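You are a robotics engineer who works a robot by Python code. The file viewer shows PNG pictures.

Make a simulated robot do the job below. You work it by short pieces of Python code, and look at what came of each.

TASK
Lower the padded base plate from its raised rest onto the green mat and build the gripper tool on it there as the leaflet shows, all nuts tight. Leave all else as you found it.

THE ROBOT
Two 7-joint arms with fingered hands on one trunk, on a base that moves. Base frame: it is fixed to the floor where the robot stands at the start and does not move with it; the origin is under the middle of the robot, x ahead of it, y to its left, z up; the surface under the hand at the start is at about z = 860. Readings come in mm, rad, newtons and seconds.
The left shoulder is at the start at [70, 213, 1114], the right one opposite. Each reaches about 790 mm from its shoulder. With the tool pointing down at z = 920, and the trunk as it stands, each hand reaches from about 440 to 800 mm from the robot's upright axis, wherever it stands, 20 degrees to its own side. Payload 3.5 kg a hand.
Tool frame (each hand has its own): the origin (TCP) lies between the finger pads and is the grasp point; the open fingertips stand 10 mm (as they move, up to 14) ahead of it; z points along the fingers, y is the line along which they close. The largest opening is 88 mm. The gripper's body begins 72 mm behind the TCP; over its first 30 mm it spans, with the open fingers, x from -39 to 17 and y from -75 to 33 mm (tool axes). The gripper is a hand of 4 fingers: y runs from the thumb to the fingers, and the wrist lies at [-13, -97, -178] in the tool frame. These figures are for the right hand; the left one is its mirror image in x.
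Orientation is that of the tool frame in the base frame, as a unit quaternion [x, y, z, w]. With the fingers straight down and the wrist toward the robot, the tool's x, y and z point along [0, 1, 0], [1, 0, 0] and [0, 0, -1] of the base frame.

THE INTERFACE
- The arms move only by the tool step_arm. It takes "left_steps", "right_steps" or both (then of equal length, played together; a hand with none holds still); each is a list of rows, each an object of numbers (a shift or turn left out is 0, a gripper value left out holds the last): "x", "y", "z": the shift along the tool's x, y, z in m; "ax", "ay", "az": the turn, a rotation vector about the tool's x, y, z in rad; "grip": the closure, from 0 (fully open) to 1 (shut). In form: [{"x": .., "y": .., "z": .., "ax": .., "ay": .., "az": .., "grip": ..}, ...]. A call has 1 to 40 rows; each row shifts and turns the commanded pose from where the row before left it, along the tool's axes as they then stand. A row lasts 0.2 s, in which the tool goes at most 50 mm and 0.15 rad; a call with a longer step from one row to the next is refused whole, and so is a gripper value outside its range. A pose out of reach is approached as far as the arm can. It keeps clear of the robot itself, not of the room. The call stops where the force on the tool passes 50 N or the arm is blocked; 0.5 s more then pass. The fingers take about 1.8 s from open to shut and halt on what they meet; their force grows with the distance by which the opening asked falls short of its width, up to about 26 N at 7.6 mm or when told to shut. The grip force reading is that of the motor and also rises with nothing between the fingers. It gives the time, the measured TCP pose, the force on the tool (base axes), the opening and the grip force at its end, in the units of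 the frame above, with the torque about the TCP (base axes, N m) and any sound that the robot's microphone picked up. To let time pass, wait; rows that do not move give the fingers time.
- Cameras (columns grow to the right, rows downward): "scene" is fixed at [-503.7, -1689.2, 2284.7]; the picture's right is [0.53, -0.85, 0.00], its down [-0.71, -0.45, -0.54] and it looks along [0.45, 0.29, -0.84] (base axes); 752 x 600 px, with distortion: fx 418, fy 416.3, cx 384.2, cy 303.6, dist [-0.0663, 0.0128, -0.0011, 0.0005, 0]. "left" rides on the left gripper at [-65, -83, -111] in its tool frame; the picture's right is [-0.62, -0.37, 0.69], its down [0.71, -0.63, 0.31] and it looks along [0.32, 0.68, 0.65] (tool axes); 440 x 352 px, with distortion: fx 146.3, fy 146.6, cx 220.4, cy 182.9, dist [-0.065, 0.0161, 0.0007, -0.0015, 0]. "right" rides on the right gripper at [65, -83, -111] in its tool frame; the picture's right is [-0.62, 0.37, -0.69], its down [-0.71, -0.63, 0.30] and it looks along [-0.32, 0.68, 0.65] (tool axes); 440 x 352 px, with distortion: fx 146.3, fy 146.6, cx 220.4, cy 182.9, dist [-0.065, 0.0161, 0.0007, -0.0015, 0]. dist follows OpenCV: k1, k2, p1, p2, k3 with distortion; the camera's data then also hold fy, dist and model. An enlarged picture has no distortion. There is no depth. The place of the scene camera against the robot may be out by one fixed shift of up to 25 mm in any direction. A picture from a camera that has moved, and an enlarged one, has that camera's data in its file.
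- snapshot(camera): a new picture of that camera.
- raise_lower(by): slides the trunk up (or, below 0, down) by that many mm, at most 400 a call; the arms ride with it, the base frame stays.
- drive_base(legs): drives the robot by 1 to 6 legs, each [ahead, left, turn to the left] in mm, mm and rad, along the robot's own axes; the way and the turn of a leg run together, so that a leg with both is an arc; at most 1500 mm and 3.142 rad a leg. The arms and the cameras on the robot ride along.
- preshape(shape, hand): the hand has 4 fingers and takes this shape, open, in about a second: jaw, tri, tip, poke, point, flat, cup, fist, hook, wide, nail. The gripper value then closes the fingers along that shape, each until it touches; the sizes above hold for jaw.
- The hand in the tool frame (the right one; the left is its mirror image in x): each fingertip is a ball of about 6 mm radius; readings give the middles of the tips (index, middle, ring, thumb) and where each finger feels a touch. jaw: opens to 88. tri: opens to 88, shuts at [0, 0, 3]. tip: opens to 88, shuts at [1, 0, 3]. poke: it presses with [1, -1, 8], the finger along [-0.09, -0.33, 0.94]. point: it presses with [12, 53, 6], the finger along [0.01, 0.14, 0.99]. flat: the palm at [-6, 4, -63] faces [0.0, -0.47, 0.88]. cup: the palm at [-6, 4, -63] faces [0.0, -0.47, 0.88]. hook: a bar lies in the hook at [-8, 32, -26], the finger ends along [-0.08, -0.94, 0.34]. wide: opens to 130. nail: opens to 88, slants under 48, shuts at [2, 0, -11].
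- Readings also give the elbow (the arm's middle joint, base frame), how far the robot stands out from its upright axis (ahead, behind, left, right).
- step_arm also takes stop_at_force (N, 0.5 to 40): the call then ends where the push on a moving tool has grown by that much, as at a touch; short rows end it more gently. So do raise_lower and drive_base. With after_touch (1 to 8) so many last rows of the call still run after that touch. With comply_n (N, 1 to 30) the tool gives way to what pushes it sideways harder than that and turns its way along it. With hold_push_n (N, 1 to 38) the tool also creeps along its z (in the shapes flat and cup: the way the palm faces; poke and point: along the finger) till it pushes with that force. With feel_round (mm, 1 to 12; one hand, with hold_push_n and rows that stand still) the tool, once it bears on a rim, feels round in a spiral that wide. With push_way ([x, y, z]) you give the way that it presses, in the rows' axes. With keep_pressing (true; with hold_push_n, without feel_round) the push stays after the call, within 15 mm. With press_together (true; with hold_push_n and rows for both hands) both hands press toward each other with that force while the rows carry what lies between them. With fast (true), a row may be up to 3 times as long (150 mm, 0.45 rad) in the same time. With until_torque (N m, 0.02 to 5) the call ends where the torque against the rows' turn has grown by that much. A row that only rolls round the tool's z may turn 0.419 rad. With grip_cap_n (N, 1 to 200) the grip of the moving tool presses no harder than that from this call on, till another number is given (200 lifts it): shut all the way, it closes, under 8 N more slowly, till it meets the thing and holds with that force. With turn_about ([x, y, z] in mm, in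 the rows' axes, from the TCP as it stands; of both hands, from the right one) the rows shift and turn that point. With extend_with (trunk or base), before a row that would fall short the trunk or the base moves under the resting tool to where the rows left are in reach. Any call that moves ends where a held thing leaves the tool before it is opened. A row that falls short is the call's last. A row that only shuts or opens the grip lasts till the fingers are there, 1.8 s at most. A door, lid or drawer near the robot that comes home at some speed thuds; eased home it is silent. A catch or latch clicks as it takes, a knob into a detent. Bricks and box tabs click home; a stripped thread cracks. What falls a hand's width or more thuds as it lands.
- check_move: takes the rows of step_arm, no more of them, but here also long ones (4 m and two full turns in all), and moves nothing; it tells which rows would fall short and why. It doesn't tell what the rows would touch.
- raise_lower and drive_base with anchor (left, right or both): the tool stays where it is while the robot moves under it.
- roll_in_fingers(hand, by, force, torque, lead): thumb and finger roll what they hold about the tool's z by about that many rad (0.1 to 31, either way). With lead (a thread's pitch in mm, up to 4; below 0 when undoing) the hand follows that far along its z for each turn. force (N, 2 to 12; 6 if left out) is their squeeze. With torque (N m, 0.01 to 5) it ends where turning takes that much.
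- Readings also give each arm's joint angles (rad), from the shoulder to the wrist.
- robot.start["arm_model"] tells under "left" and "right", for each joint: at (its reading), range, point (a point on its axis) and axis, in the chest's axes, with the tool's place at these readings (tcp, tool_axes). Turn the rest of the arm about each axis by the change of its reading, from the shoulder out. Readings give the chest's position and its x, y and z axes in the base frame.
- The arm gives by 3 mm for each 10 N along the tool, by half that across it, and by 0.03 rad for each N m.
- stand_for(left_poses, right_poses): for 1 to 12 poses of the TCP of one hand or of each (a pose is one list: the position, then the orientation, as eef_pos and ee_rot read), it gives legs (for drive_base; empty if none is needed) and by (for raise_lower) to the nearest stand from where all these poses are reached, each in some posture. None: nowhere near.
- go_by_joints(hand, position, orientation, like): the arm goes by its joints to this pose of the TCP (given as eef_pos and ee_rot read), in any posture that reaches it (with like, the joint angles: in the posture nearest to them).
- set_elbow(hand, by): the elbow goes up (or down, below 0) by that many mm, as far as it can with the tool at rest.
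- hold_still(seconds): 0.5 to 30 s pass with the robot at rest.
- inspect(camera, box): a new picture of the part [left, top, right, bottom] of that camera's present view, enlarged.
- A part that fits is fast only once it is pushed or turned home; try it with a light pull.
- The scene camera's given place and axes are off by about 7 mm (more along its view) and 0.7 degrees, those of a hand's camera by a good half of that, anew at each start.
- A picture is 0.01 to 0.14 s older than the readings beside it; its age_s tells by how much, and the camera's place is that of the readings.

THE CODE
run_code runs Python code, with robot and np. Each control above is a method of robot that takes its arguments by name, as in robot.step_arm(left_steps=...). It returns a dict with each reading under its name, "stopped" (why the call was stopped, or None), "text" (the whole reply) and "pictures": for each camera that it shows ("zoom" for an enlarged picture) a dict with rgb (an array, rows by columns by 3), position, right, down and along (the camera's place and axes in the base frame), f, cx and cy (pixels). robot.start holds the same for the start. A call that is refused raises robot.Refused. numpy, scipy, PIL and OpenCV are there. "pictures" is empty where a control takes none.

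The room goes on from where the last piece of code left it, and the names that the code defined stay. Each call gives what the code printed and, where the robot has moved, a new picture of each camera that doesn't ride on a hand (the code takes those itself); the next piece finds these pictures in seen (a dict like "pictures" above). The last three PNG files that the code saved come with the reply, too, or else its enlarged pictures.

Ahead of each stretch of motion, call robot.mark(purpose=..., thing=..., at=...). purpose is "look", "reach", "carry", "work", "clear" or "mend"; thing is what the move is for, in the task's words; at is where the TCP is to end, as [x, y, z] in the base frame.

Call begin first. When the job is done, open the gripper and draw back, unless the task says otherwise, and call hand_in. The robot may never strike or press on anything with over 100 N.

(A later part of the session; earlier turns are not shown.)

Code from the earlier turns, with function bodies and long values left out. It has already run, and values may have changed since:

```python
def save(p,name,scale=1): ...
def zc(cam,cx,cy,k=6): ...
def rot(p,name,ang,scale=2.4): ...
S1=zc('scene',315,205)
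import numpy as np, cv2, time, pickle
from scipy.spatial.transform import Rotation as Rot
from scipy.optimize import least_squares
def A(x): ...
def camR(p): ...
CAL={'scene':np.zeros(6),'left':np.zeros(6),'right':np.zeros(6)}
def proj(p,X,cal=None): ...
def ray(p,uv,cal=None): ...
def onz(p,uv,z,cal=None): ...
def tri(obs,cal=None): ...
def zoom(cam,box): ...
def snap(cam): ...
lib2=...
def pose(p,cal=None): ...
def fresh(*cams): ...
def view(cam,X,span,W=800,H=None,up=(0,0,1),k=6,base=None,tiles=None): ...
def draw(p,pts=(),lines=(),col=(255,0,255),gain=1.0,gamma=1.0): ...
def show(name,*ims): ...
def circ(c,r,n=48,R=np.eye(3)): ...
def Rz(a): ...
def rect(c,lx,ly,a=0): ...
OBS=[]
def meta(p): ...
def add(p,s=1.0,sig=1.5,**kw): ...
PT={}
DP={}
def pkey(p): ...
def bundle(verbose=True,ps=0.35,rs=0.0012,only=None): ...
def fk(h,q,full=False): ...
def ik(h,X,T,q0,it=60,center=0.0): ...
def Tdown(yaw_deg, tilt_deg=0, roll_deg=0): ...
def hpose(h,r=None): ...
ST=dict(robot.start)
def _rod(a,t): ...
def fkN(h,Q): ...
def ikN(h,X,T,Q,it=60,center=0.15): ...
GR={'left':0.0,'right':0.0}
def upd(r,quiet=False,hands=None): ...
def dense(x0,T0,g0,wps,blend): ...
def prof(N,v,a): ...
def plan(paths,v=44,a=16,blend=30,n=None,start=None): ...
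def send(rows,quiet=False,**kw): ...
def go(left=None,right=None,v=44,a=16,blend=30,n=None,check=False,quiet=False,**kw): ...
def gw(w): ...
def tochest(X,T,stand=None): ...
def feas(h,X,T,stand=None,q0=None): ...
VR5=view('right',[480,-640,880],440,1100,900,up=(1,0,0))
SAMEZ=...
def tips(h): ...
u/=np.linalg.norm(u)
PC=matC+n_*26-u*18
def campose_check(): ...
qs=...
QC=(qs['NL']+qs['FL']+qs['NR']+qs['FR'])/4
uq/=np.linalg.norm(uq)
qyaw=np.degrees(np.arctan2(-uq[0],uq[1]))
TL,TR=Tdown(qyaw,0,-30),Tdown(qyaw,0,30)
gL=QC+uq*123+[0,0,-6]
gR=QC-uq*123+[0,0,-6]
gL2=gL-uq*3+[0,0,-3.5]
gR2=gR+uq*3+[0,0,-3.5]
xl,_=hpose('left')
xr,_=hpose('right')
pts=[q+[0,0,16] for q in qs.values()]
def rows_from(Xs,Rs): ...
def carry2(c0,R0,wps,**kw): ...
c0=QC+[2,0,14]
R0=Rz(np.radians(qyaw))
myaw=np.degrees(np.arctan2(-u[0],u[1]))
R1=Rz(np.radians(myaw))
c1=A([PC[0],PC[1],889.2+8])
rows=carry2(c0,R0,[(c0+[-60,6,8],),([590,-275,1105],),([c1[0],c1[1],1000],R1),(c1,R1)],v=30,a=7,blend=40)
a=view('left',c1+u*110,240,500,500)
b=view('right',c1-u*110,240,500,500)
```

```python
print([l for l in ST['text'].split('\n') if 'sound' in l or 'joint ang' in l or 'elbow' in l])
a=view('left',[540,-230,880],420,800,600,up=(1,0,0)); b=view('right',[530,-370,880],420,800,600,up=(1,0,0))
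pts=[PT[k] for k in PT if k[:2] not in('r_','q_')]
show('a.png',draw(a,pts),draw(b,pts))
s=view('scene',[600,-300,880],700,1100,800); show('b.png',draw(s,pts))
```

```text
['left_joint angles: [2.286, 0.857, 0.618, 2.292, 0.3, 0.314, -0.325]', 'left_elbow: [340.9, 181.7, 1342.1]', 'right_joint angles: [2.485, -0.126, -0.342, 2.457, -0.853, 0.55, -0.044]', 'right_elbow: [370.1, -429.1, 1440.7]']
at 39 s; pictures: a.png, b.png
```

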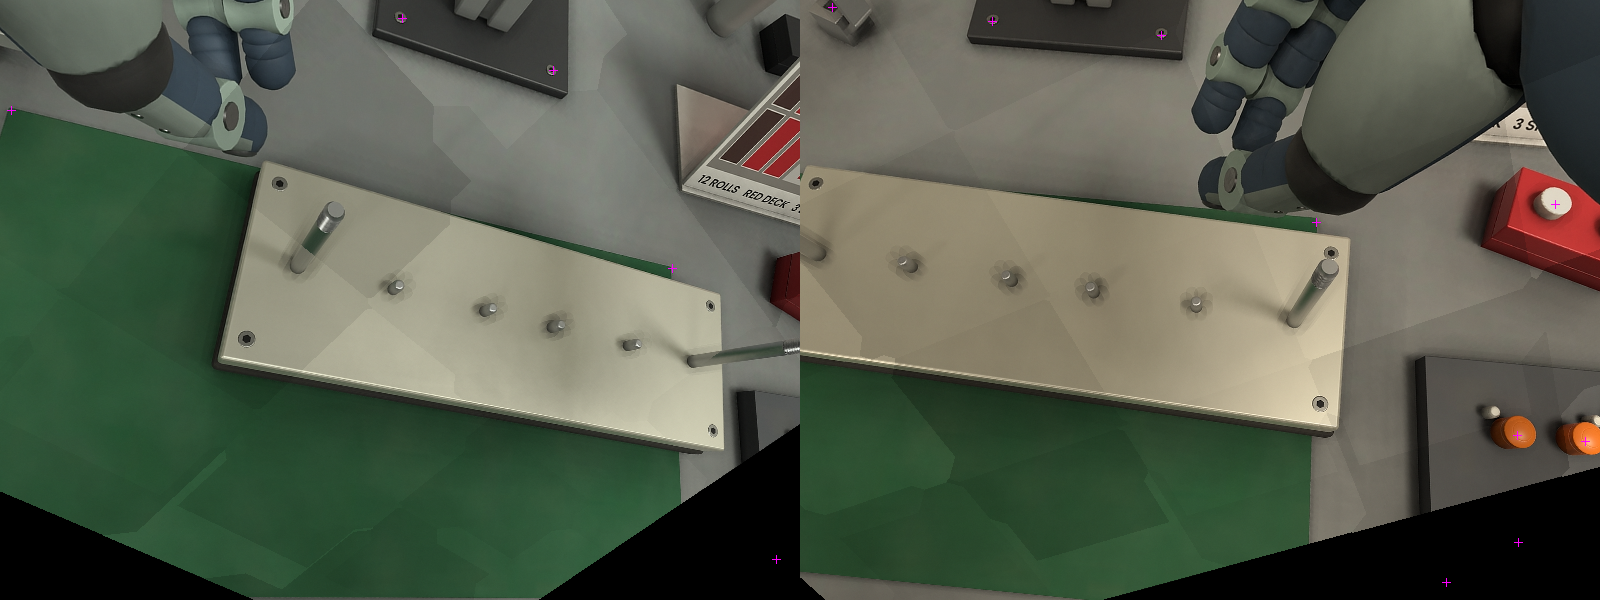

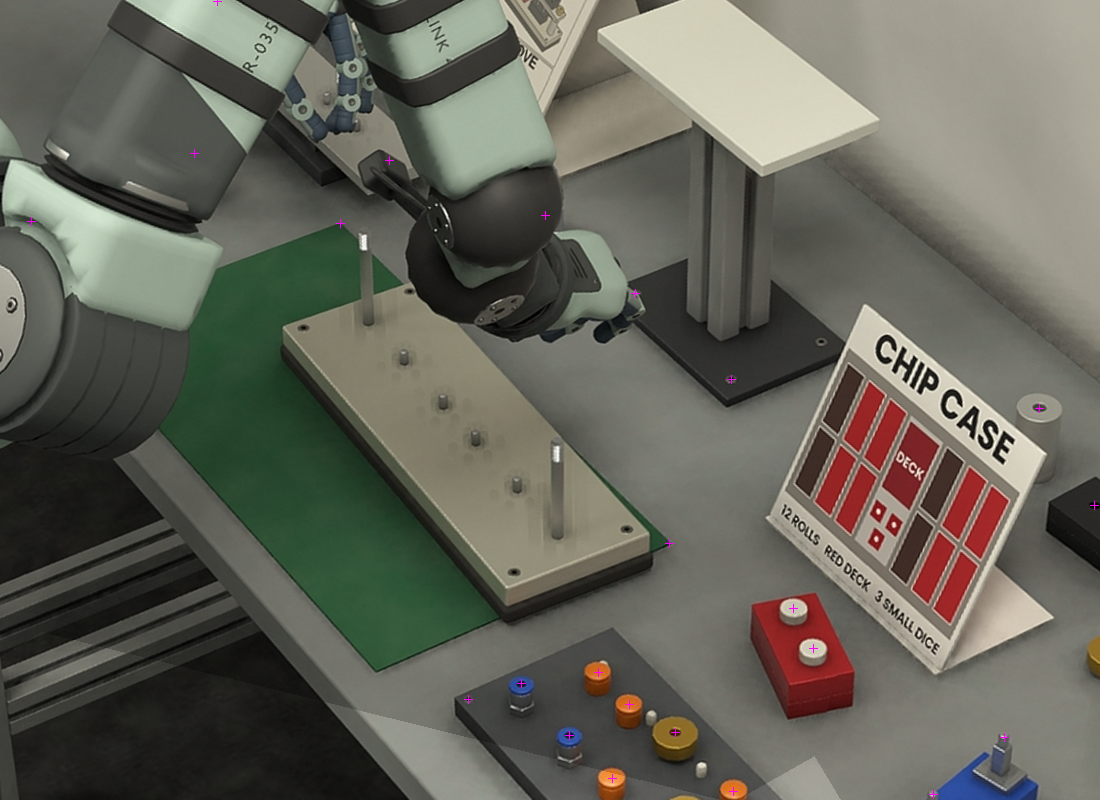

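```python
add(a,matFL=(8,109),restNL=(400,17),restNR=(551,70),matFR=(671,267),f_NL=(246,338),f_FL=(279,183),f_NR=(713,430),f_FR=(710,305))
add(b,restNL=(992-800,19),restNR=(1161-800,33),matFR=(1316-800,217),red1=(1555-800,203),f_FL=(815-800,183),f_NR=(1320-800,404),f_FR=(1331-800,253))
add(s,f_NL=(303,328),f_NR=(514,572),f_FR=(626,529))
SAMEZ.append(['f_NL','f_FL','f_NR','f_FR'])
bundle(only=('f_','mat'))
def platepose(pre):
    q={k:PT[pre+k] for k in('NL','FL','NR','FR')}
    C=sum(q.values())/4; uq=q['NL']+q['FL']-q['NR']-q['FR']; uq/=np.linalg.norm(uq); return C,uq,np.degrees(np.arctan2(-uq[0],uq[1]))
QC,uq,qyaw=platepose('f_'); print(QC,qyaw)
TL,TR=Tdown(qyaw,0,-30),Tdown(qyaw,0,30)
gL=QC+uq*120+[0,0,-10]; gR=QC-uq*120+[0,0,-10]
print(hpose('left')[0],hpose('right')[0],gL,gR)
LP=[(gL-TL[:,2]*125+[0,0,20],TL,0.3),(gL-TL[:,2]*60,TL,0.1),(gL,TL,0.12)]; RP=[(gR-TR[:,2]*125+[0,0,20],TR,0.3),(gR-TR[:,2]*60,TR,0.1),(gR,TR,0.12)]
GR['left']=GR['right']=0.75
P=go(left=LP,right=RP,v=18,a=8,blend=20,check=True)
```

```text
scene [  3.97 -12.8    7.21] [ 3.23 -1.3  -2.73] +- [3.2  3.47 3.42] [1.65 1.33 1.32]
left [ 1.53 -1.46  2.4 ] [ 1.38 -0.8   0.02] +- [0.83 0.81 1.22] [1.46 1.67 1.47]
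right [-0.44 -0.08  3.31] [4.82 0.41 6.84] +- [0.81 0.78 1.28] [1.5  1.31 1.35]
rms 0.5176913053574163 [(1.7, 'right', 'matFR'), (1.6, 'right', 'r_p4'), (1.6, 'left', 'r_p4'), (1.5, 'left', 'r_p1')]
matFL [620.81 -40.48 862.38] +- [1.23 0.9  1.26]
matFR [ 584.66 -438.47  862.4 ] +- [1.25 0.83 1.24]
f_NL [ 513.28 -152.77  890.42] +- [1.27 0.95 1.17]
f_FL [ 590.84 -163.85  890.43] +- [1.32 0.97 1.16]
f_NR [ 474.02 -426.47  890.43] +- [1.26 0.98 1.16]
f_FR [ 551.37 -437.41  890.44] +- [1.31 0.99 1.16]
[ 532.38 -295.13  890.43] -8.186555527864577
[ 550.1 -135.3 1024.3] [ 526.4 -377.7 1021.5] [ 549.46 -176.35  880.42] [ 515.29 -413.9   880.44]
16 rows every row is in reach
left fingertips at the last pose, as now bent (base frame): [[559.0, -183.0, 880.0], [560.0, -171.0, 873.0], [591.0, -161.0, 870.0], [544.0, -176.0, 879.0]]
right fingertips at the last pose, as now bent (base frame): [[526.0, -408.0, 880.0], [523.0, -420.0, 874.0], [548.0, -438.0, 870.0], [507.0, -410.0, 878.0]]
at 39 s; pictures: scene
```

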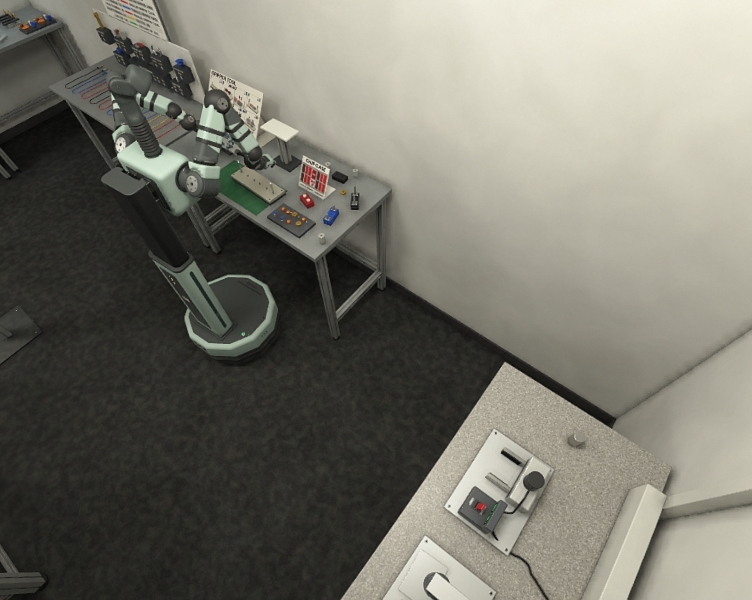

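```python
robot.mark(purpose='mend',thing='base plate',at=[float(v) for v in gL])
go(left=LP,right=RP,v=18,a=8,blend=20)
for h in ('left','right'):
    print(h,[((t-QC)@Rz(np.radians(qyaw))).round(1).tolist() for t in tips(h)])
if not ST['stopped']:
    r=send({'left':[{'grip':1.0}],'right':[{'grip':1.0}]},grip_cap_n=20)
    for h in ('left','right'):
        print(h,[((t-QC)@Rz(np.radians(qyaw))).round(1).tolist() for t in tips(h)])
```

```text
L [ 555.  -168.3  891.9] yaw -6.3 zax [ -13. -482.] F [-0.2  0.  -0.1] M [ 0.02  0.02 -0.03] w 109.0 gf 0.0
R [ 523.3 -423.8  903. ] yaw -10.2 zax [131. 469.] F [ 3.8 -0.6  4. ] M [ 0.01 -0.17  0.05] w 55.9 gf 0.1
t 44.0 stopped stopped in row 16 (right hand): the force on the tool passed its limit at 57 N (the readings are from after the stop); the commanded pose is now the measured one ['right_touch: [-, [-13.0, 36.3, 11.2], [-23.0, 39.6, 6.1], -]', "left joints allow a turn about the tool's z of: [3.665, -4.363]", "right joints allow a turn about the tool's z of: [0.0, -3.665]", 'stops so far: 1, the hardest at 57 N', 'stopped in row 16 (right hand): the force on the tool passed its limit at 57 N (the readings are from after the stop); the commanded pose is now the measured one']
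left [[66.6, 129.0, 10.4], [68.2, 140.6, 4.4], [66.7, 154.6, 0.2], [-59.5, 129.3, 4.9]]
right [[43.9, -123.0, 13.1], [46.0, -136.0, 5.8], [47.0, -150.5, 3.7], [-24.4, -127.2, 8.4]]
at 44 s; hardest force stop 57 N; pictures: scene
```

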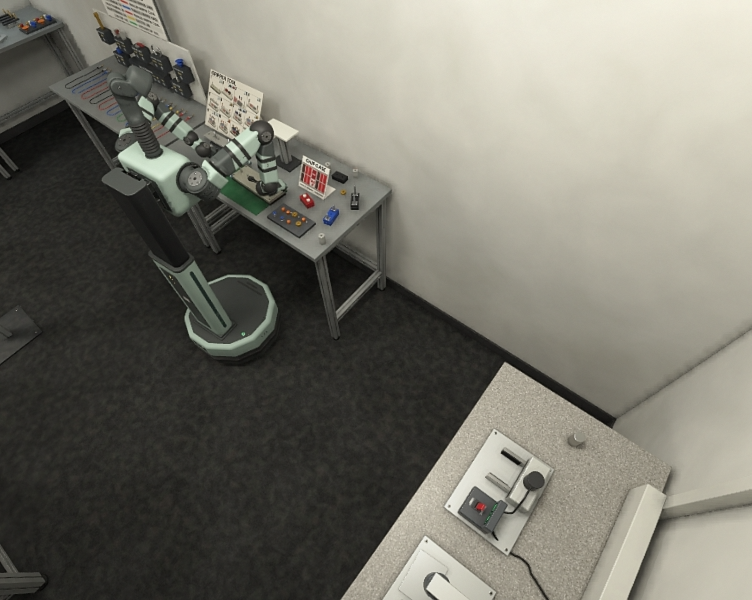

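```python
print(ST['text'])
fresh(); campose_check()
a=view('left',gL,240,500,500); b=view('right',gR,240,500,500)
pts=[PT[k] for k in PT if k[:2]=='f_']
show('a.png',draw(view('scene',gR+[0,40,60],400,600,500),pts),draw(a,pts),draw(b,pts))
```

```text
time: 44.0
left_eef_pos: [555.0, -168.3, 891.9]
left_ee_rot: [0.725, 0.642, -0.17, 0.182]
left_ft_force: [-0.2, 0.0, -0.1]
left_moment: [0.02, 0.02, -0.03]
left_grip_width: 109.0
left_gripper_force: 0.0
left_shape: wide
left_fingertips: [[-4.5, 62.6, -4.5], [8.5, 64.3, -4.6], [22.8, 63.1, -7.8], [-0.7, -63.6, -6.8]]
left_joint angles: [1.787, 0.672, 0.616, 2.103, -0.07, 0.588, -0.621]
left_elbow: [414.0, 139.1, 1247.4]
right_eef_pos: [523.3, -423.8, 903.0]
right_ee_rot: [0.738, 0.626, 0.208, -0.141]
right_ft_force: [3.8, -0.6, 4.0]
right_moment: [0.01, -0.17, 0.05]
right_grip_width: 55.9
right_gripper_force: 0.1
right_shape: wide
right_fingertips: [[5.4, 34.3, 4.4], [-9.5, 36.5, 4.7], [-23.2, 37.9, -0.4], [-0.9, -33.9, 2.2]]
right_touch: [-, [-13.0, 36.3, 11.2], [-23.0, 39.6, 6.1], -]
right_joint angles: [2.009, 0.271, -0.267, 2.293, -0.96, 0.791, -0.513]
right_elbow: [436.3, -541.0, 1315.8]
left joints allow a turn about the tool's z of: [3.665, -4.363]
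right joints allow a turn about the tool's z of: [0.0, -3.665]
trunk travel left (down, up): [-784.0, 56.0]
robot x, y, heading: [98.6, -241.3, 0.001]
stands out: [532.0, 265.0, 459.0, 372.0]
chest position: [103.1, -243.4, 1220.1]
chest axes: [[1.0, 0.0004, -0.0035], [-0.0004, 1.0, 0.0], [0.0035, 0.0, 1.0]]
stops so far: 1, the hardest at 57 N
stopped in row 16 (right hand): the force on the tool passed its limit at 57 N (the readings are from after the stop); the commanded pose is now the measured one
left [ -65.56  -83.78 -109.75]
right [  64.47  -84.45 -115.19]
at 64 s; pictures: a.png
```

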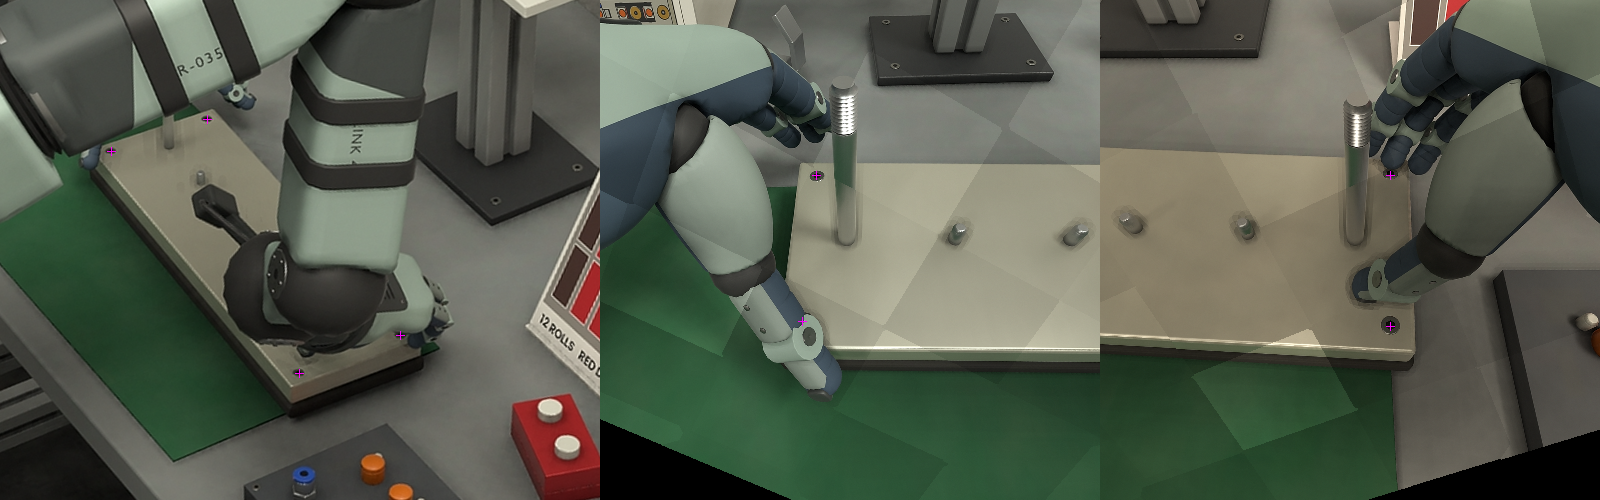

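```python
robot.mark(purpose='mend',thing='base plate',at=[float(v) for v in gR])
rows,_=plan({'right':[(gR-TR[:,2]*34,TR)]},v=8,a=5)
rows['right'][-1]['grip']=0.1; rows['right']+=[{'grip':0.1}]
r=send(rows)
print(ST['right_fingertips'])
```

```text
R [ 511.  -432.8  909.6] yaw -8.0 zax [ 63. 497.] F [ 0.2 -0.6  0.3] M [-0.02  0.02  0.  ] w 94.5 gf 0.0
t 66.0 stopped None ["right joints allow a turn about the tool's z of: [0.175, -3.491]", 'stops so far: 1, the hardest at 57 N']
[[5.1, 54.0, 0.2], [-9.9, 54.9, 1.8], [-22.3, 54.7, -1.6], [-0.2, -55.0, -1.8]]
at 66 s; pictures: scene
```

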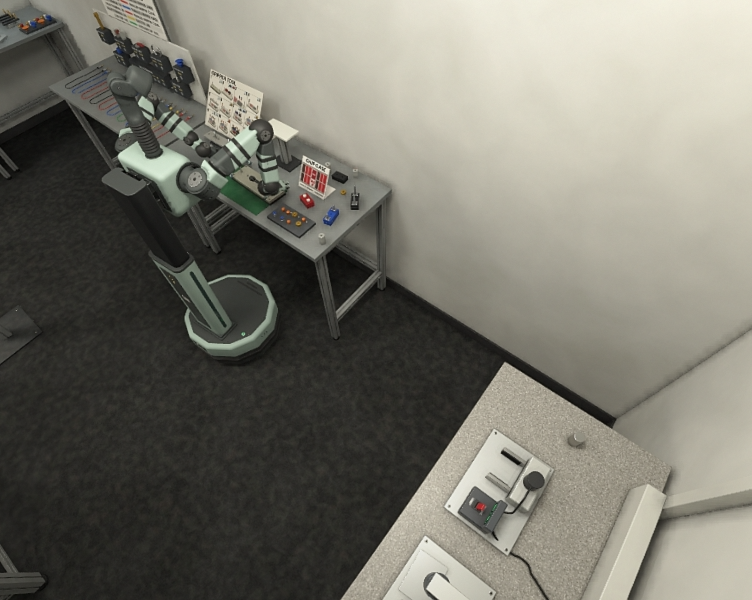

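```python
r=upd(robot.hold_still(seconds=0.5))
fresh('left','right'); campose_check()
if ST['right_grip_width']>110:
    go(left=[(gL,TL,0.12)],right=[(gR,TR,0.12)],v=6,a=4,stop_at_force=8)
    for h in ('left','right'):
        print(h,[((t-QC)@Rz(np.radians(qyaw))).round(1).tolist() for t in tips(h)])
```

```text
L [ 554.5 -168.5  892. ] yaw -6.3 zax [ -12. -484.] F [-0.7 -0.2 -0.6] M [-0.04  0.01  0.02] w 108.9 gf 0.0
R [ 511.1 -432.8  909.6] yaw -8.0 zax [ 63. 497.] F [-0.5  0.6 -0.3] M [-0.04  0.01  0.  ] w 118.9 gf 0.1
t 68.7 stopped None ['left_mean force: [0.38, -0.02, 0.23]', 'right_mean force: [-0.01, -0.04, 0.25]', 'stops so far: 1, the hardest at 57 N']
left [ -65.35  -83.14 -109.63]
right [  65.    -83.06 -112.72]
L [ 549.7 -175.8  880.3] yaw -7.8 zax [ -63. -496.] F [ 0.4 -0.1  0.4] M [-0.01 -0.01  0.01] w 108.9 gf 0.0
R [ 515.4 -412.9  881.1] yaw -8.3 zax [ 67. 496.] F [-0.4  0.6 -0.6] M [-0.01  0.   -0.03] w 112.7 gf 0.0
t 71.9 stopped None ["left joints allow a turn about the tool's z of: [3.665, -4.363]", "right joints allow a turn about the tool's z of: [0.175, -3.665]", 'stops so far: 1, the hardest at 57 N']
left [[62.7, 119.3, -3.6], [64.4, 130.7, -10.0], [63.1, 144.6, -14.4], [-63.5, 122.9, -4.3]]
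right [[58.8, -117.4, -4.7], [60.7, -129.3, -10.2], [62.8, -142.8, -15.5], [-59.7, -121.2, -5.8]]
at 72 s; pictures: scene
```

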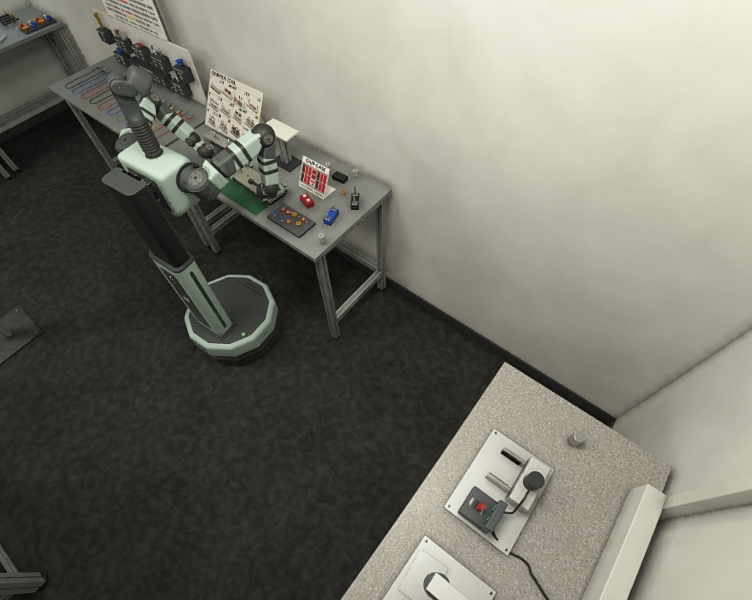

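```python
robot.mark(purpose='carry',thing='base plate',at=[float(v) for v in PC+u*120+[0,0,18]])
r=send({'left':[{'z':0.001,'grip':0.18},{'grip':1.0}],'right':[{'z':0.001,'grip':0.18},{'grip':1.0}]},grip_cap_n=20)
if not ST['stopped'] and min(ST['left_grip_width'],ST['right_grip_width'])>95:
    c1=A([PC[0]-2,PC[1]+3,QC[2]])
    rows=carry2(QC,Rz(np.radians(qyaw)),[(QC+[0,0,7],),(c1+[0,0,7],R1),(c1+[0,0,0.5],R1)],v=10,a=4,blend=5)
    r=send(rows)
    for h in ('left','right'):
        print(h,[((t-c1)@R1).round(1).tolist() for t in tips(h)])
fresh('scene'); show('a.png',draw(view('scene',c1,500,800,600),lines=[rect(c1,96,294,np.radians(myaw))]))
```

```text
L [ 552.6 -176.1  882.6] yaw -7.8 zax [ -65. -495.] F [5.3 0.6 2.2] M [-0.01 -0.07  0.03] w 101.6 gf 5.3
R [ 516.3 -412.2  881. ] yaw -8.4 zax [ 71. 495.] F [ 1.7 -0.9  2.3] M [-0.01 -0.03  0.02] w 103.5 gf 20.1
t 73.7 stopped None ['left_touch: [[-4.4, 46.7, -5.5], [9.4, 48.4, 4.7], -, [1.5, -54.1, -10.2]]', 'right_touch: [[4.8, 47.8, -6.5], [-9.6, 49.2, 2.7], -, [-0.7, -51.3, -9.7]]', "left joints allow a turn about the tool's z of: [3.665, -4.363]", "right joints allow a turn about the tool's z of: [0.175, -3.665]", 'stops so far: 1, the hardest at 57 N']
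L [ 530.8 -130.5  886.3] yaw -5.6 zax [ -43. -502.] F [ 4.2 -1.  11.6] M [ 0.   -0.02 -0.2 ] w 91.5 gf 20.6
R [ 508.2 -370.8  884.6] yaw -5.2 zax [ 47. 498.] F [ -3.8 -10.    6.4] M [-0.02 -0.09  0.15] w 93.8 gf 20.2
t 76.0 stopped None ['left_touch: [[-6.1, 45.8, -0.5], [8.7, 45.7, 3.2], [22.5, 48.2, 1.0], [-0.9, -54.6, -3.7]]', 'right_touch: [[4.3, 48.0, -3.5], [-10.4, 48.2, 2.6], [-24.0, 49.7, -1.5], [-1.1, -51.9, -5.6]]', "left joints allow a turn about the tool's z of: [3.665, -4.363]", "right joints allow a turn about the tool's z of: [0.0, -3.491]", 'stops so far: 1, the hardest at 57 N']
left [[52.9, 111.2, -2.3], [51.2, 123.0, -10.7], [53.4, 136.3, -14.1], [-56.9, 117.6, -1.7]]
right [[52.3, -120.7, -4.9], [51.9, -131.7, -12.1], [53.8, -144.8, -16.5], [-55.9, -124.1, -3.7]]
at 76 s; pictures: scene, a.png
```

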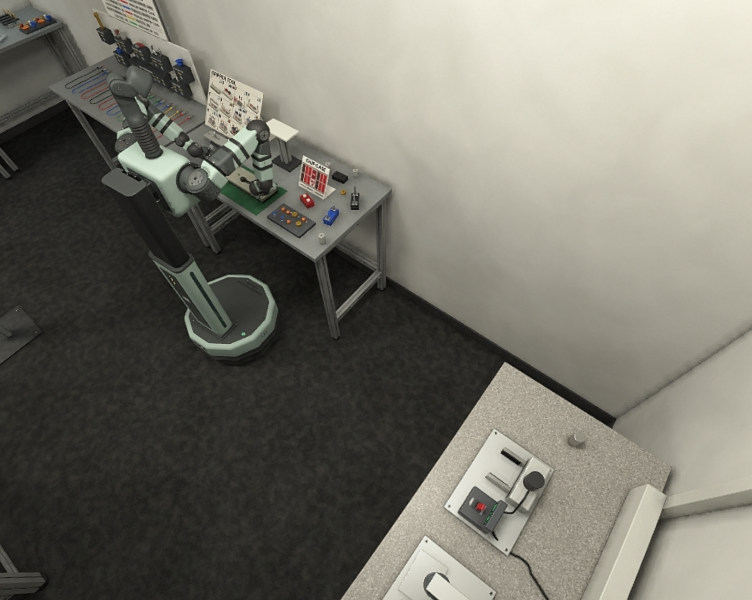

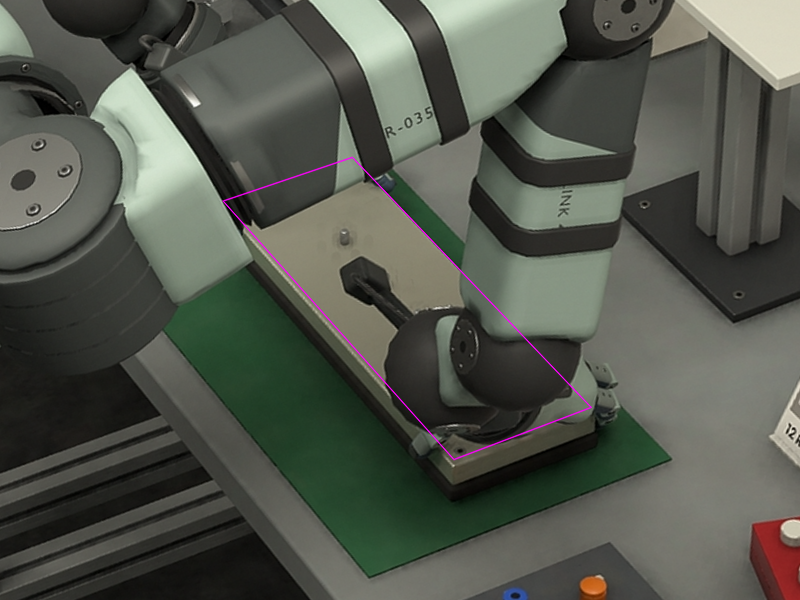

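```python
robot.mark(purpose='clear',thing='base plate',at=[560,10,990])
r=send({'left':[{'z':-0.001,'grip':0.1},{'grip':0.1},{}],'right':[{'z':-0.001,'grip':0.1},{'grip':0.1},{}]})
if min(ST['left_grip_width'],ST['right_grip_width'])<108: upd(robot.hold_still(seconds=0.6))
xl,Tl=hpose('left'); xr,Tr=hpose('right')
redC=(PT['red1']+PT['red2'])/2; d=PT['red1']-PT['red2']; ryaw=np.degrees(np.arctan2(-d[0],d[1])); print(redC,ryaw)
if min(ST['left_grip_width'],ST['right_grip_width'])>=108:
    robot.mark(purpose='reach',thing='red block',at=[float(redC[0]),float(redC[1]),876])
    go(left=[(xl-Tl[:,2]*85,Tl,0.1),([560,10,990],Tdown(-75),0.5)],right=[(xr-Tr[:,2]*85,Tr,0.1),([redC[0]-12,redC[1]+5,950],Tdown(ryaw),0.3)],v=36,a=10,blend=25)
    upd(robot.preshape(shape='jaw',hand='right'),hands=['right']); GR['right']=0.0
    print(ST['right_joint angles'],ST['left_joint angles'])
    fresh(); campose_check()
    a=view('right',redC+[0,0,-10],150,700,600); b=view('left',c1+[0,0,20],300,800,600)
    show('a.png',draw(a,[PT['red1'],PT['red2']]),b)
```

```text
L [ 530.6 -128.5  881.2] yaw -5.2 zax [ -47. -501.] F [-0.2  0.4  0.2] M [-0.03  0.01  0.  ] w 118.0 gf 0.1
R [ 506.4 -367.2  883.2] yaw -5.3 zax [ 44. 500.] F [-0.4  0.4 -0.7] M [-0.01  0.01  0.03] w 118.0 gf 0.0
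t 78.7 stopped None ['left_mean force: [0.81, -0.53, 1.74]', 'right_mean force: [0.04, -0.8, 1.27]', "left joints allow a turn about the tool's z of: [3.665, -4.363]", "right joints allow a turn about the tool's z of: [0.0, -3.491]", 'stops so far: 1, the hardest at 57 N']
[ 571.87 -573.85  895.5 ] -22.881389288216337
L [559.8  10.7 989.2] yaw -75.1 zax [2. 2.] F [ 0.3 -0.7  0.4] M [-0.03  0.02  0.03] w 64.3 gf 0.1
R [ 560.9 -567.7  950.6] yaw -23.1 zax [0. 0.] F [ 0.7 -0.4  0.4] M [0.01 0.01 0.02] w 90.5 gf 0.1
t 83.5 stopped None ["left joints allow a turn about the tool's z of: [2.269, -5.411]", "right joints allow a turn about the tool's z of: [0.349, -4.014]", 'stops so far: 1, the hardest at 57 N']
R [ 561.3 -567.7  950.2] yaw -23.1 zax [0. 0.] F [ 0.7  0.1 -1.1] M [0.   0.01 0.02] w 85.4 gf 0.1
t 84.4 stopped None ['stops so far: 1, the hardest at 57 N']
[2.271, -0.168, -0.483, 2.197, -0.295, 0.48, 0.298] [2.417, 0.824, 0.222, 1.852, 0.134, -0.586, -1.777]
left [ -66.64  -83.13 -110.91]
right [  62.93  -84.67 -110.7 ]
at 84 s; pictures: scene, a.png
```

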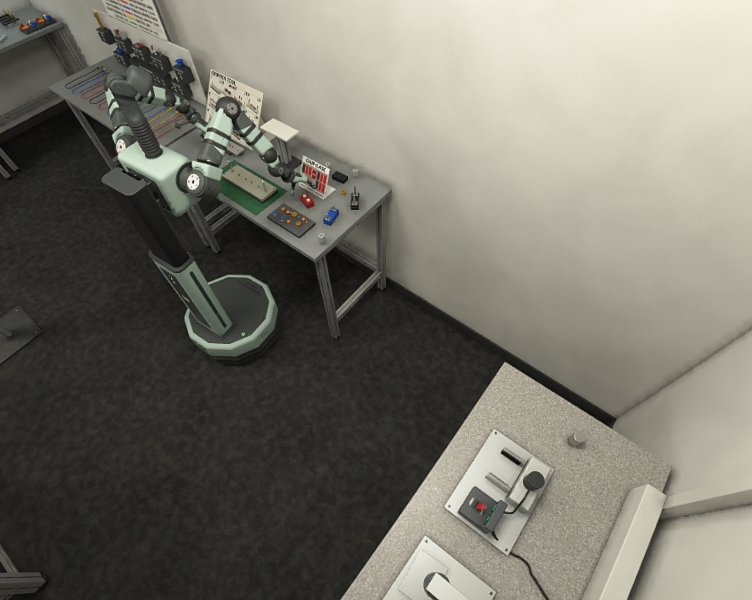

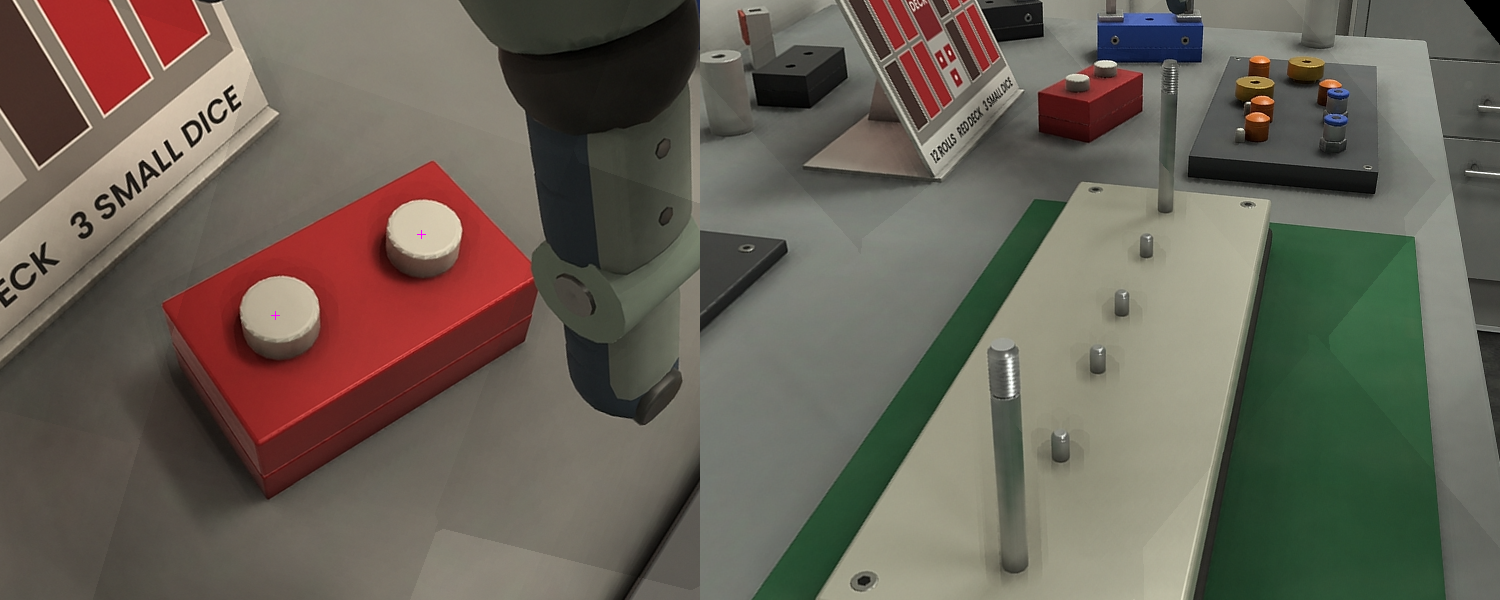

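```python
def addo(p,ox,**kw): add(p,**{k:(v[0]-ox,v[1]) for k,v in kw.items()})
addo(b,700,P_FR=(1095,189),P_NR=(1247,204),P_NL=(864,580),P_sL=(1003,345),P_sR=(1170,62),P_p1=(1060,434),P_p2=(1098,348),P_p3=(1122,292),P_p4=(1146,236),sp2=(720,56),blk1=(795,59),blk2=(808,51),red1=(1077,78),red2=(1105,65),blH=(1149,18),trayS2=(1368,167),restNR=(746,248),matFR=(1033,199),nut3=(1254,81),nut2=(1306,62),fit1=(1335,118),fit2=(1338,92),redNL=(1089,108),redNLb=(1089,141))
add(a,red1=(280,310),red2=(424,229),redNL=(258,443),redNLb=(268,498))
ra=a
s=view('scene',c1+[0,0,10],340,900,800); c=view('right',[470,-470,885],260,700,800)
show('a.png',s,c)
```

```text
at 84 s; pictures: a.png
```

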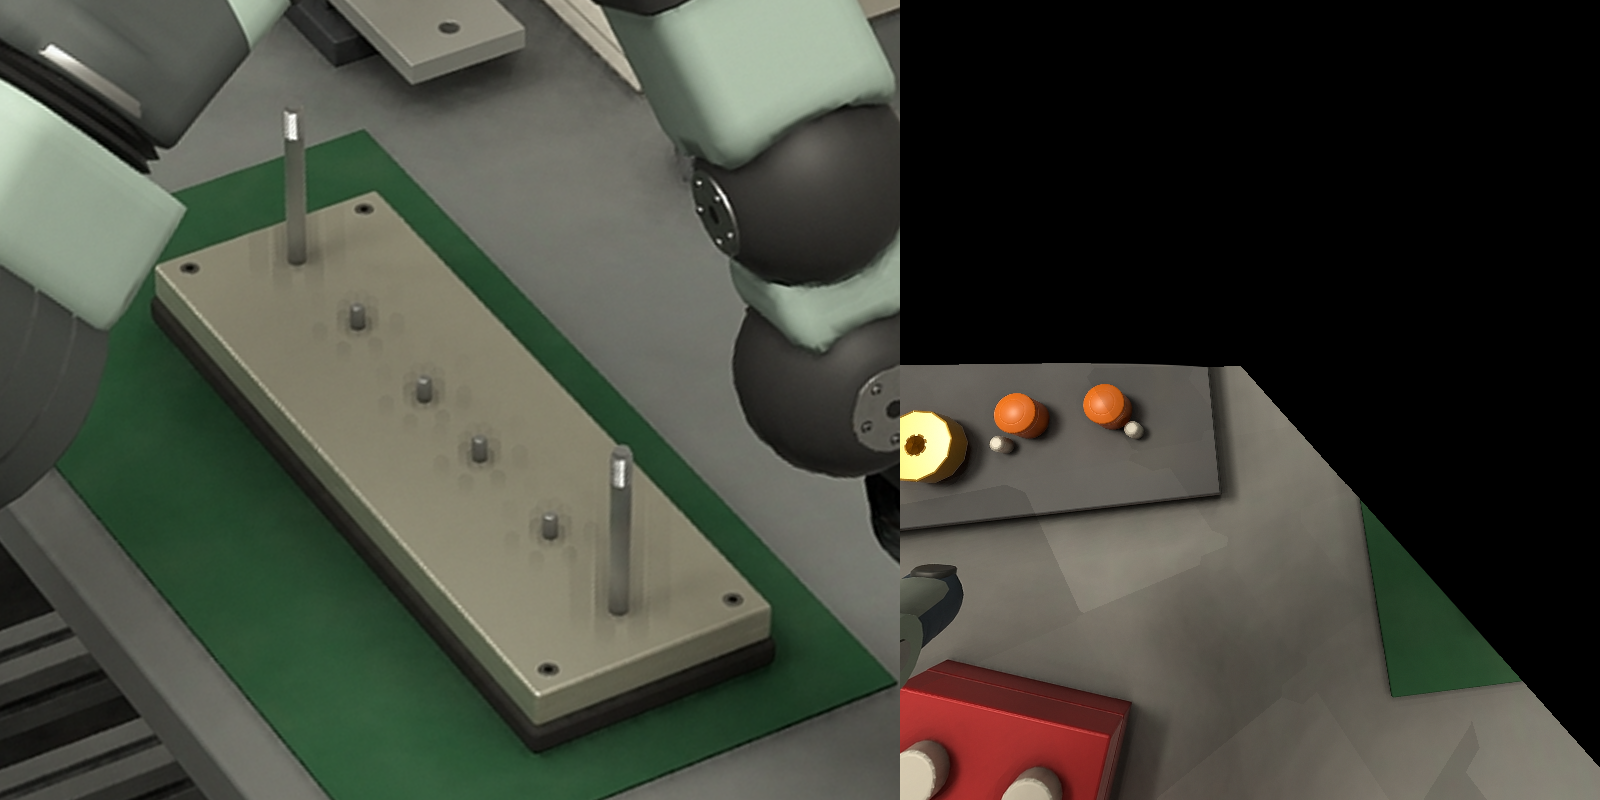

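```python
add(s,sig=1.0,P_NL=(189.5,268.5),P_FL=(364,209),P_NR=(548,669),P_FR=(732.5,599.5),P_sL=(291,110),P_sR=(622,451),P_p1=(357,308),P_p2=(423,380),P_p3=(479,440),P_p4=(550,517),t_hR=(449,27),matFL=(364,129),matFR=(896,683))
addo(c,900,nut3=(916,445),matFR=(1392,696),redNL=(1111,737))
SAMEZ+=[['P_NL','P_FL','P_NR','P_FR'],['P_sL','P_sR'],['P_p1','P_p2','P_p3','P_p4']]
bundle(ps=0.7,rs=0.0015,only=('P_','red','mat','blk','fit','sp','nut','cap','tray'))
c2=ra; dp=dict(CAL); dp['right']=CAL['right']+DP[pkey(ra)]
zr=PT['redNL'][2]
cs=[onz(ra,uv,zr,dp) for uv in [(163,303),(434,161),(258,443)]]; print(cs,np.linalg.norm(cs[0]-cs[1]),np.linalg.norm(cs[0]-cs[2]),(cs[1]+cs[2])/2)
```

```text
scene [  2.05 -11.1    4.71] [ 3.44 -0.39 -2.11] +- [3.44 3.2  3.46] [1.5  1.38 1.41]
left [ 1.81 -1.75  1.1 ] [ 1.62 -0.94 -0.07] +- [0.92 0.82 1.17] [1.46 1.51 1.5 ]
right [-0.27  0.26  1.96] [3.78 1.12 7.09] +- [0.95 0.87 1.17] [1.6  1.47 1.5 ]
rms 10.060694862219872 [(137.1, 'left', 'P_NL'), (60.0, 'scene', 'P_NL'), (3.5, 'left', 'blk1'), (1.6, 'right', 'r_p4')]
sp2 [ 808.51 -525.25  911.49] +- [1.16 0.93 1.29]
nut4 [ 715.46 -684.56  875.55] +- [1.33 1.1  1.41]
matFL [620.38 -40.88 862.87] +- [0.94 0.85 1.32]
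matFR [ 583.7  -439.15  862.81] +- [1.   0.84 1.29]
sp1 [ 408.13 -789.88  911.47] +- [1.34 1.29 1.3 ]
nut2 [ 425.68 -642.17  889.11] +- [1.19 1.12 1.33]
fit1 [ 413.96 -509.12  894.98] +- [1.08 0.99 1.34]
fit2 [ 409.33 -559.06  894.94] +- [1.12 1.04 1.34]
red1 [ 577.7  -557.94  896.22] +- [1.07 0.95 1.29]
red2 [ 563.76 -591.27  896.17] +- [1.1  1.01 1.29]
trayS [ 474.68 -690.04  875.21] +- [1.25 1.16 1.37]
blk1 [ 791.55 -593.01  886.67] +- [1.29 1.09 1.4 ]
blk2 [ 791.53 -625.08  886.54] +- [1.31 1.1  1.39]
nut3 [ 461.82 -589.44  889.12] +- [1.15 1.06 1.32]
trayS2 [ 394.91 -483.53  875.19] +- [1.11 1.08 1.36]
cap1 [ 460.12 -521.81  886.9 ] +- [1.14 1.06 1.41]
cap2 [ 457.06 -553.87  886.88] +- [1.17 1.08 1.4 ]
cap3 [ 411.79 -594.74  886.9 ] +- [1.2  1.13 1.4 ]
cap4 [ 458.72 -643.97  886.9 ] +- [1.24 1.14 1.4 ]
nut1 [446.63  76.7  875.5 ] +- [1.11 1.35 1.43]
P_FR [ 541.86 -393.65  891.52] +- [1.   1.01 1.29]
P_NR [ 464.1  -386.31  891.51] +- [1.01 1.04 1.29]
P_NL [ 509.03 -124.62  891.58] +- [2.56 1.17 1.32]
P_sL [ 525.71 -131.26  964.63] +- [0.81 0.93 1.22]
P_sR [ 504.69 -373.73  964.85] +- [0.99 1.02 1.23]
P_p1 [ 521.94 -179.84  900.32] +- [0.87 0.94 1.24]
P_p2 [ 517.03 -231.61  900.39] +- [0.89 0.95 1.24]
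P_p3 [ 513.36 -273.67  900.42] +- [0.91 0.96 1.24]
P_p4 [ 508.72 -325.63  900.37] +- [0.94 0.98 1.24]
redNL [ 568.19 -535.63  884.65] +- [1.14 1.04 1.72]
redNLb [ 566.36 -533.94  862.45] +- [1.13 1.04 1.72]
[array([ 604.77, -551.41,  884.65]), array([ 576.07, -618.36,  884.65]), array([ 568.17, -535.79,  884.65])] 72.84751215488839 39.79714832858723 [ 572.12 -577.08  884.65]
at 84 s; pictures: none, as the robot has not moved
```

```python
def drop(p,*names):
    k=pkey(p); OBS[:]=[o for o in OBS if not(pkey(o[0])==k and o[1] in names)]
drop(b,'P_NL','blk1','blk2','redNL')
addo(b,700,P_FL=(864,580))
add(S1,1.7,redNL=(494,424)); add(VR5,redNL=(284,231))
bundle(ps=0.7,rs=0.0015,only=('P_','red','blk'))
def calp(p):
    d=dict(CAL)
    if pkey(p) in DP: d[p['cam']]=CAL[p['cam']]+DP[pkey(p)]
    return d
zr=PT['redNL'][2]
cs=[onz(ra,uv,zr,calp(ra)) for uv in [(163,303),(434,161),(258,443)]]; print(cs,np.linalg.norm(cs[0]-cs[1]),np.linalg.norm(cs[0]-cs[2]),(cs[1]+cs[2])/2)
PCn,un,pyaw=platepose('P_'); RP_=Rz(np.radians(pyaw)); print(PCn,pyaw)
for k in PT:
    if k[:2]=='P_': print(k,(PT[k]-PCn)@RP_)
```

```text
scene [  3.34 -12.67   3.72] [ 2.54 -1.07 -2.08] +- [3.41 3.16 3.46] [1.48 1.36 1.41]
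left [ 1.43 -1.47  1.33] [ 1.6  -0.82  0.6 ] +- [0.91 0.81 1.18] [1.45 1.53 1.47]
right [-0.47  0.16  2.08] [4.22 0.67 7.24] +- [0.95 0.88 1.17] [1.62 1.46 1.5 ]
rms 0.513173991939048 [(1.7, 'right', 'r_p4'), (1.6, 'scene', 'P_sL'), (1.5, 'left', 'r_p1'), (1.5, 'right', 'matFR')]
red1 [ 577.77 -557.54  896.03] +- [1.08 0.94 1.29]
red2 [ 563.83 -590.87  895.98] +- [1.11 1.01 1.28]
blk1 [ 792.71 -592.2   885.14] +- [1.33 1.08 1.47]
blk2 [ 792.11 -624.63  885.16] +- [1.36 1.1  1.46]
P_FR [ 541.92 -393.19  891.26] +- [0.99 0.98 1.25]
P_NR [ 464.2  -385.77  891.24] +- [0.99 1.02 1.26]
P_sL [ 525.89 -130.82  964.69] +- [0.83 0.94 1.22]
P_sR [ 504.72 -373.36  964.84] +- [0.99 1.02 1.23]
P_p1 [ 522.05 -179.42  900.28] +- [0.85 0.92 1.24]
P_p2 [ 517.1  -231.17  900.33] +- [0.88 0.94 1.24]
P_p3 [ 513.4  -273.22  900.36] +- [0.9  0.95 1.24]
P_p4 [ 508.75 -325.21  900.3 ] +- [0.94 0.97 1.24]
redNLb [ 566.39 -533.54  862.38] +- [1.12 1.04 1.72]
redNL [ 566.94 -534.02  888.36] +- [1.08 0.93 1.47]
P_FL [ 567.19 -118.04  891.26] +- [0.81 0.87 1.25]
[array([ 602.69, -549.38,  888.36]), array([ 574.64, -614.79,  888.36]), array([ 566.91, -534.13,  888.36])] 71.16375218765158 38.88982029250517 [ 570.77 -574.46  888.36]
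[ 520.58 -255.41  891.34] -7.445888081020185
P_FR [  39.01 -133.86   -0.07]
P_NR [ -39.01 -136.57   -0.09]
P_NL [-28.41 128.19   0.24]
P_sL [-10.89 124.22  73.35]
P_sR [  -0.45 -119.01   73.51]
P_p1 [-8.39 75.54  8.94]
P_p2 [-6.6  23.58  9.  ]
P_p3 [ -4.81 -18.6    9.02]
P_p4 [ -2.69 -70.75   8.96]
P_FL [ 28.41 142.24  -0.07]
at 84 s; pictures: none, as the robot has not moved
```

```python
PT.pop('P_NL',None)
PM=dict(NL=(-39,138.2,0),FL=(39,138.2,0),NR=(-39,-138.2,0),FR=(39,-138.2,0),sL=(0,122,73.5),sR=(0,-122,73.5),p1=(0,73,9),p2=(0,21,9),p3=(0,-21,9),p4=(0,-73,9))
def fitplate():
    ks=[k for k in PM if 'P_'+k in PT]
    f=lambda x:np.concatenate([x[:3]+Rz(x[3])@A(PM[k])-PT['P_'+k] for k in ks])
    s=least_squares(f,[515,-252,891,-0.09]); print('plate',s.x[:3],np.degrees(s.x[3]),np.abs(s.fun).max()); return s.x[:3],s.x[3]
FO,FA=fitplate()
def W(p): return FO+Rz(FA)@A(p)
def Fr(X): return (A(X)-FO)@Rz(FA)
redC=A([570.8,-574.3,888.4]); ryaw=-22.9; Tr=Tdown(ryaw)
g=A([redC[0],redC[1],877.5])-Tr@[-4.5,0,0]
print(g)
robot.mark(purpose='reach',thing='red block',at=[float(v) for v in g])
go(right=[(g+[0,0,40],Tr,gw(64)),(g,Tr,gw(58))],v=18,a=8,blend=20)
print([((t-redC)@Rz(np.radians(ryaw))).round(1).tolist() for t in tips('right')])
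fresh('right')
a=view('right',redC+[0,0,-10],130,600,600)
def box(c,lx,ly,h,a,R=None):
    R=Rz(a) if R is None else R
    t=A(c)+(rect([0,0,0],lx,ly))@R.T; b=t-R[:,2]*h
    return [t,b]+[A([t[i],b[i]]) for i in range(4)]
show('a.png',draw(a,tips('right'),box(redC,39,71.5,26,np.radians(ryaw)),col=(0,255,255)))
```

```text
plate [ 515.42 -252.12  891.28] -5.155408849584527 0.5042650355833302
[ 572.55 -570.15  877.5 ]
R [ 571.9 -571.2  876.3] yaw -23.1 zax [0. 0.] F [-0.5  0.  -1.1] M [ 0.01 -0.01  0.02] w 58.7 gf 0.1
t 86.3 stopped None ["right joints allow a turn about the tool's z of: [4.014, -3.665]", 'stops so far: 1, the hardest at 57 N']
[[35.4, 8.4, -15.6], [34.8, -5.9, -15.1], [34.3, -19.4, -12.4], [-34.5, 3.3, -15.0]]
at 86 s; pictures: scene, a.png
```

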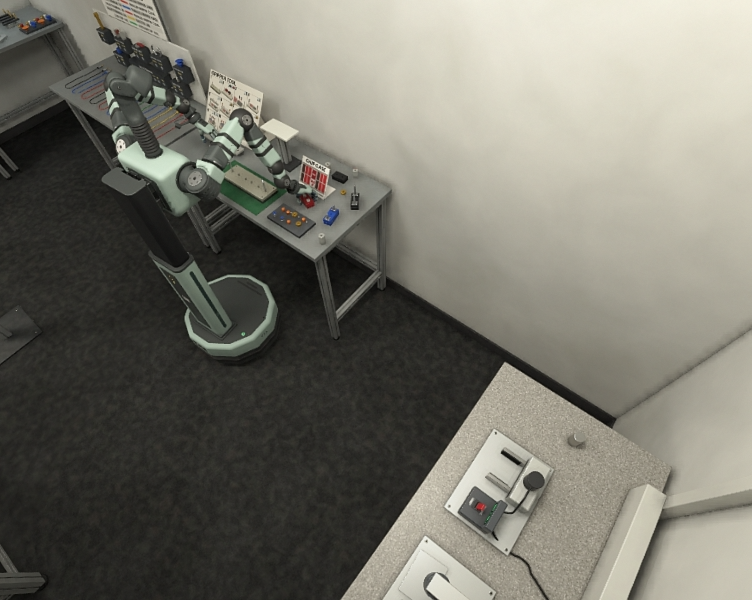

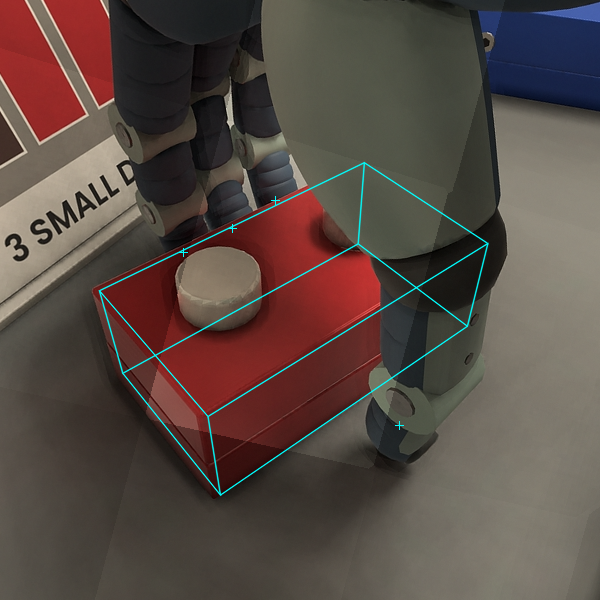

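```python
lib2=lib2.replace("im=cv2.remap(q['rgb'],mu,mv,cv2.INTER_CUBIC); out[ok2]=im[ok2]","im=cv2.remap(q['rgb'],mu,mv,cv2.INTER_CUBIC); okk=ok&ins; gn=(low[okk].mean(0)+1)/(im[okk].mean(0)+1) if okk.sum()>50 else 1; out[ok2]=np.clip(im[ok2]*gn,0,255)")
lib2=lib2.replace("best=np.zeros((H,W))","best=np.zeros((H,W)); low=out.copy(); ins=need.copy()").replace("BASE={}; TILES={}","BASE=globals().get('BASE',{}); TILES=globals().get('TILES',{})")
open('lib2.py','w').write(lib2); exec(lib2)
r=send({'right':[{'grip':1.0}]},grip_cap_n=15); print(ST['right_fingertips'])
robot.mark(purpose='carry',thing='red block',at=[float(v) for v in W([0,51.5,15])])
x,T=hpose('right')
go(right=[(x+[0,0,25],)],v=12,a=6); print(ST['right_fingertips'])
fresh('right','left')
x,T=hpose('right'); cc=x+T@[-4.5,0,-12]
a=view('right',x,120,700,700); b=view('left',x,130,700,700)
show('a.png',draw(a,[],box(cc,39,71.5,26,np.radians(ryaw)),col=(0,255,255),gamma=0.7),draw(b,[],box(cc,39,71.5,26,np.radians(ryaw)),col=(0,255,255),gamma=0.7))
```

```text
R [ 571.8 -571.1  876.2] yaw -23.1 zax [0. 0.] F [-0.7  1.  -0.1] M [-0.01 -0.02  0.02] w 33.3 gf 14.6
t 88.2 stopped None ['left_mean force: [0.23, -0.17, 0.08]', 'right_mean force: [0.03, -0.07, 0.08]', 'right_touch: [[4.8, 19.2, 3.6], [-9.1, 18.2, 2.9], [-22.6, 16.5, 0.3], [1.2, -21.6, 3.8]]', "right joints allow a turn about the tool's z of: [4.014, -3.665]", 'stops so far: 1, the hardest at 57 N']
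[[5.2, 21.8, 2.4], [-9.0, 22.0, 3.4], [-22.9, 21.4, -0.2], [1.3, -25.2, 2.4]]
R [ 571.1 -570.   903.6] yaw -23.1 zax [0. 0.] F [-0.5 -0.3 -1.2] M [ 0.01 -0.03  0.  ] w 32.9 gf 15.3
t 89.3 stopped None ['right_touch: [[4.5, 19.3, 3.0], [-8.8, 18.0, 3.0], [-23.2, 16.4, 0.1], [1.4, -22.3, 3.4]]', "right joints allow a turn about the tool's z of: [3.84, -3.491]", 'stops so far: 1, the hardest at 57 N']
[[5.2, 21.8, 2.4], [-9.0, 22.0, 3.4], [-22.9, 21.4, -0.2], [1.3, -25.2, 2.4]]
at 89 s; pictures: scene, a.png
```

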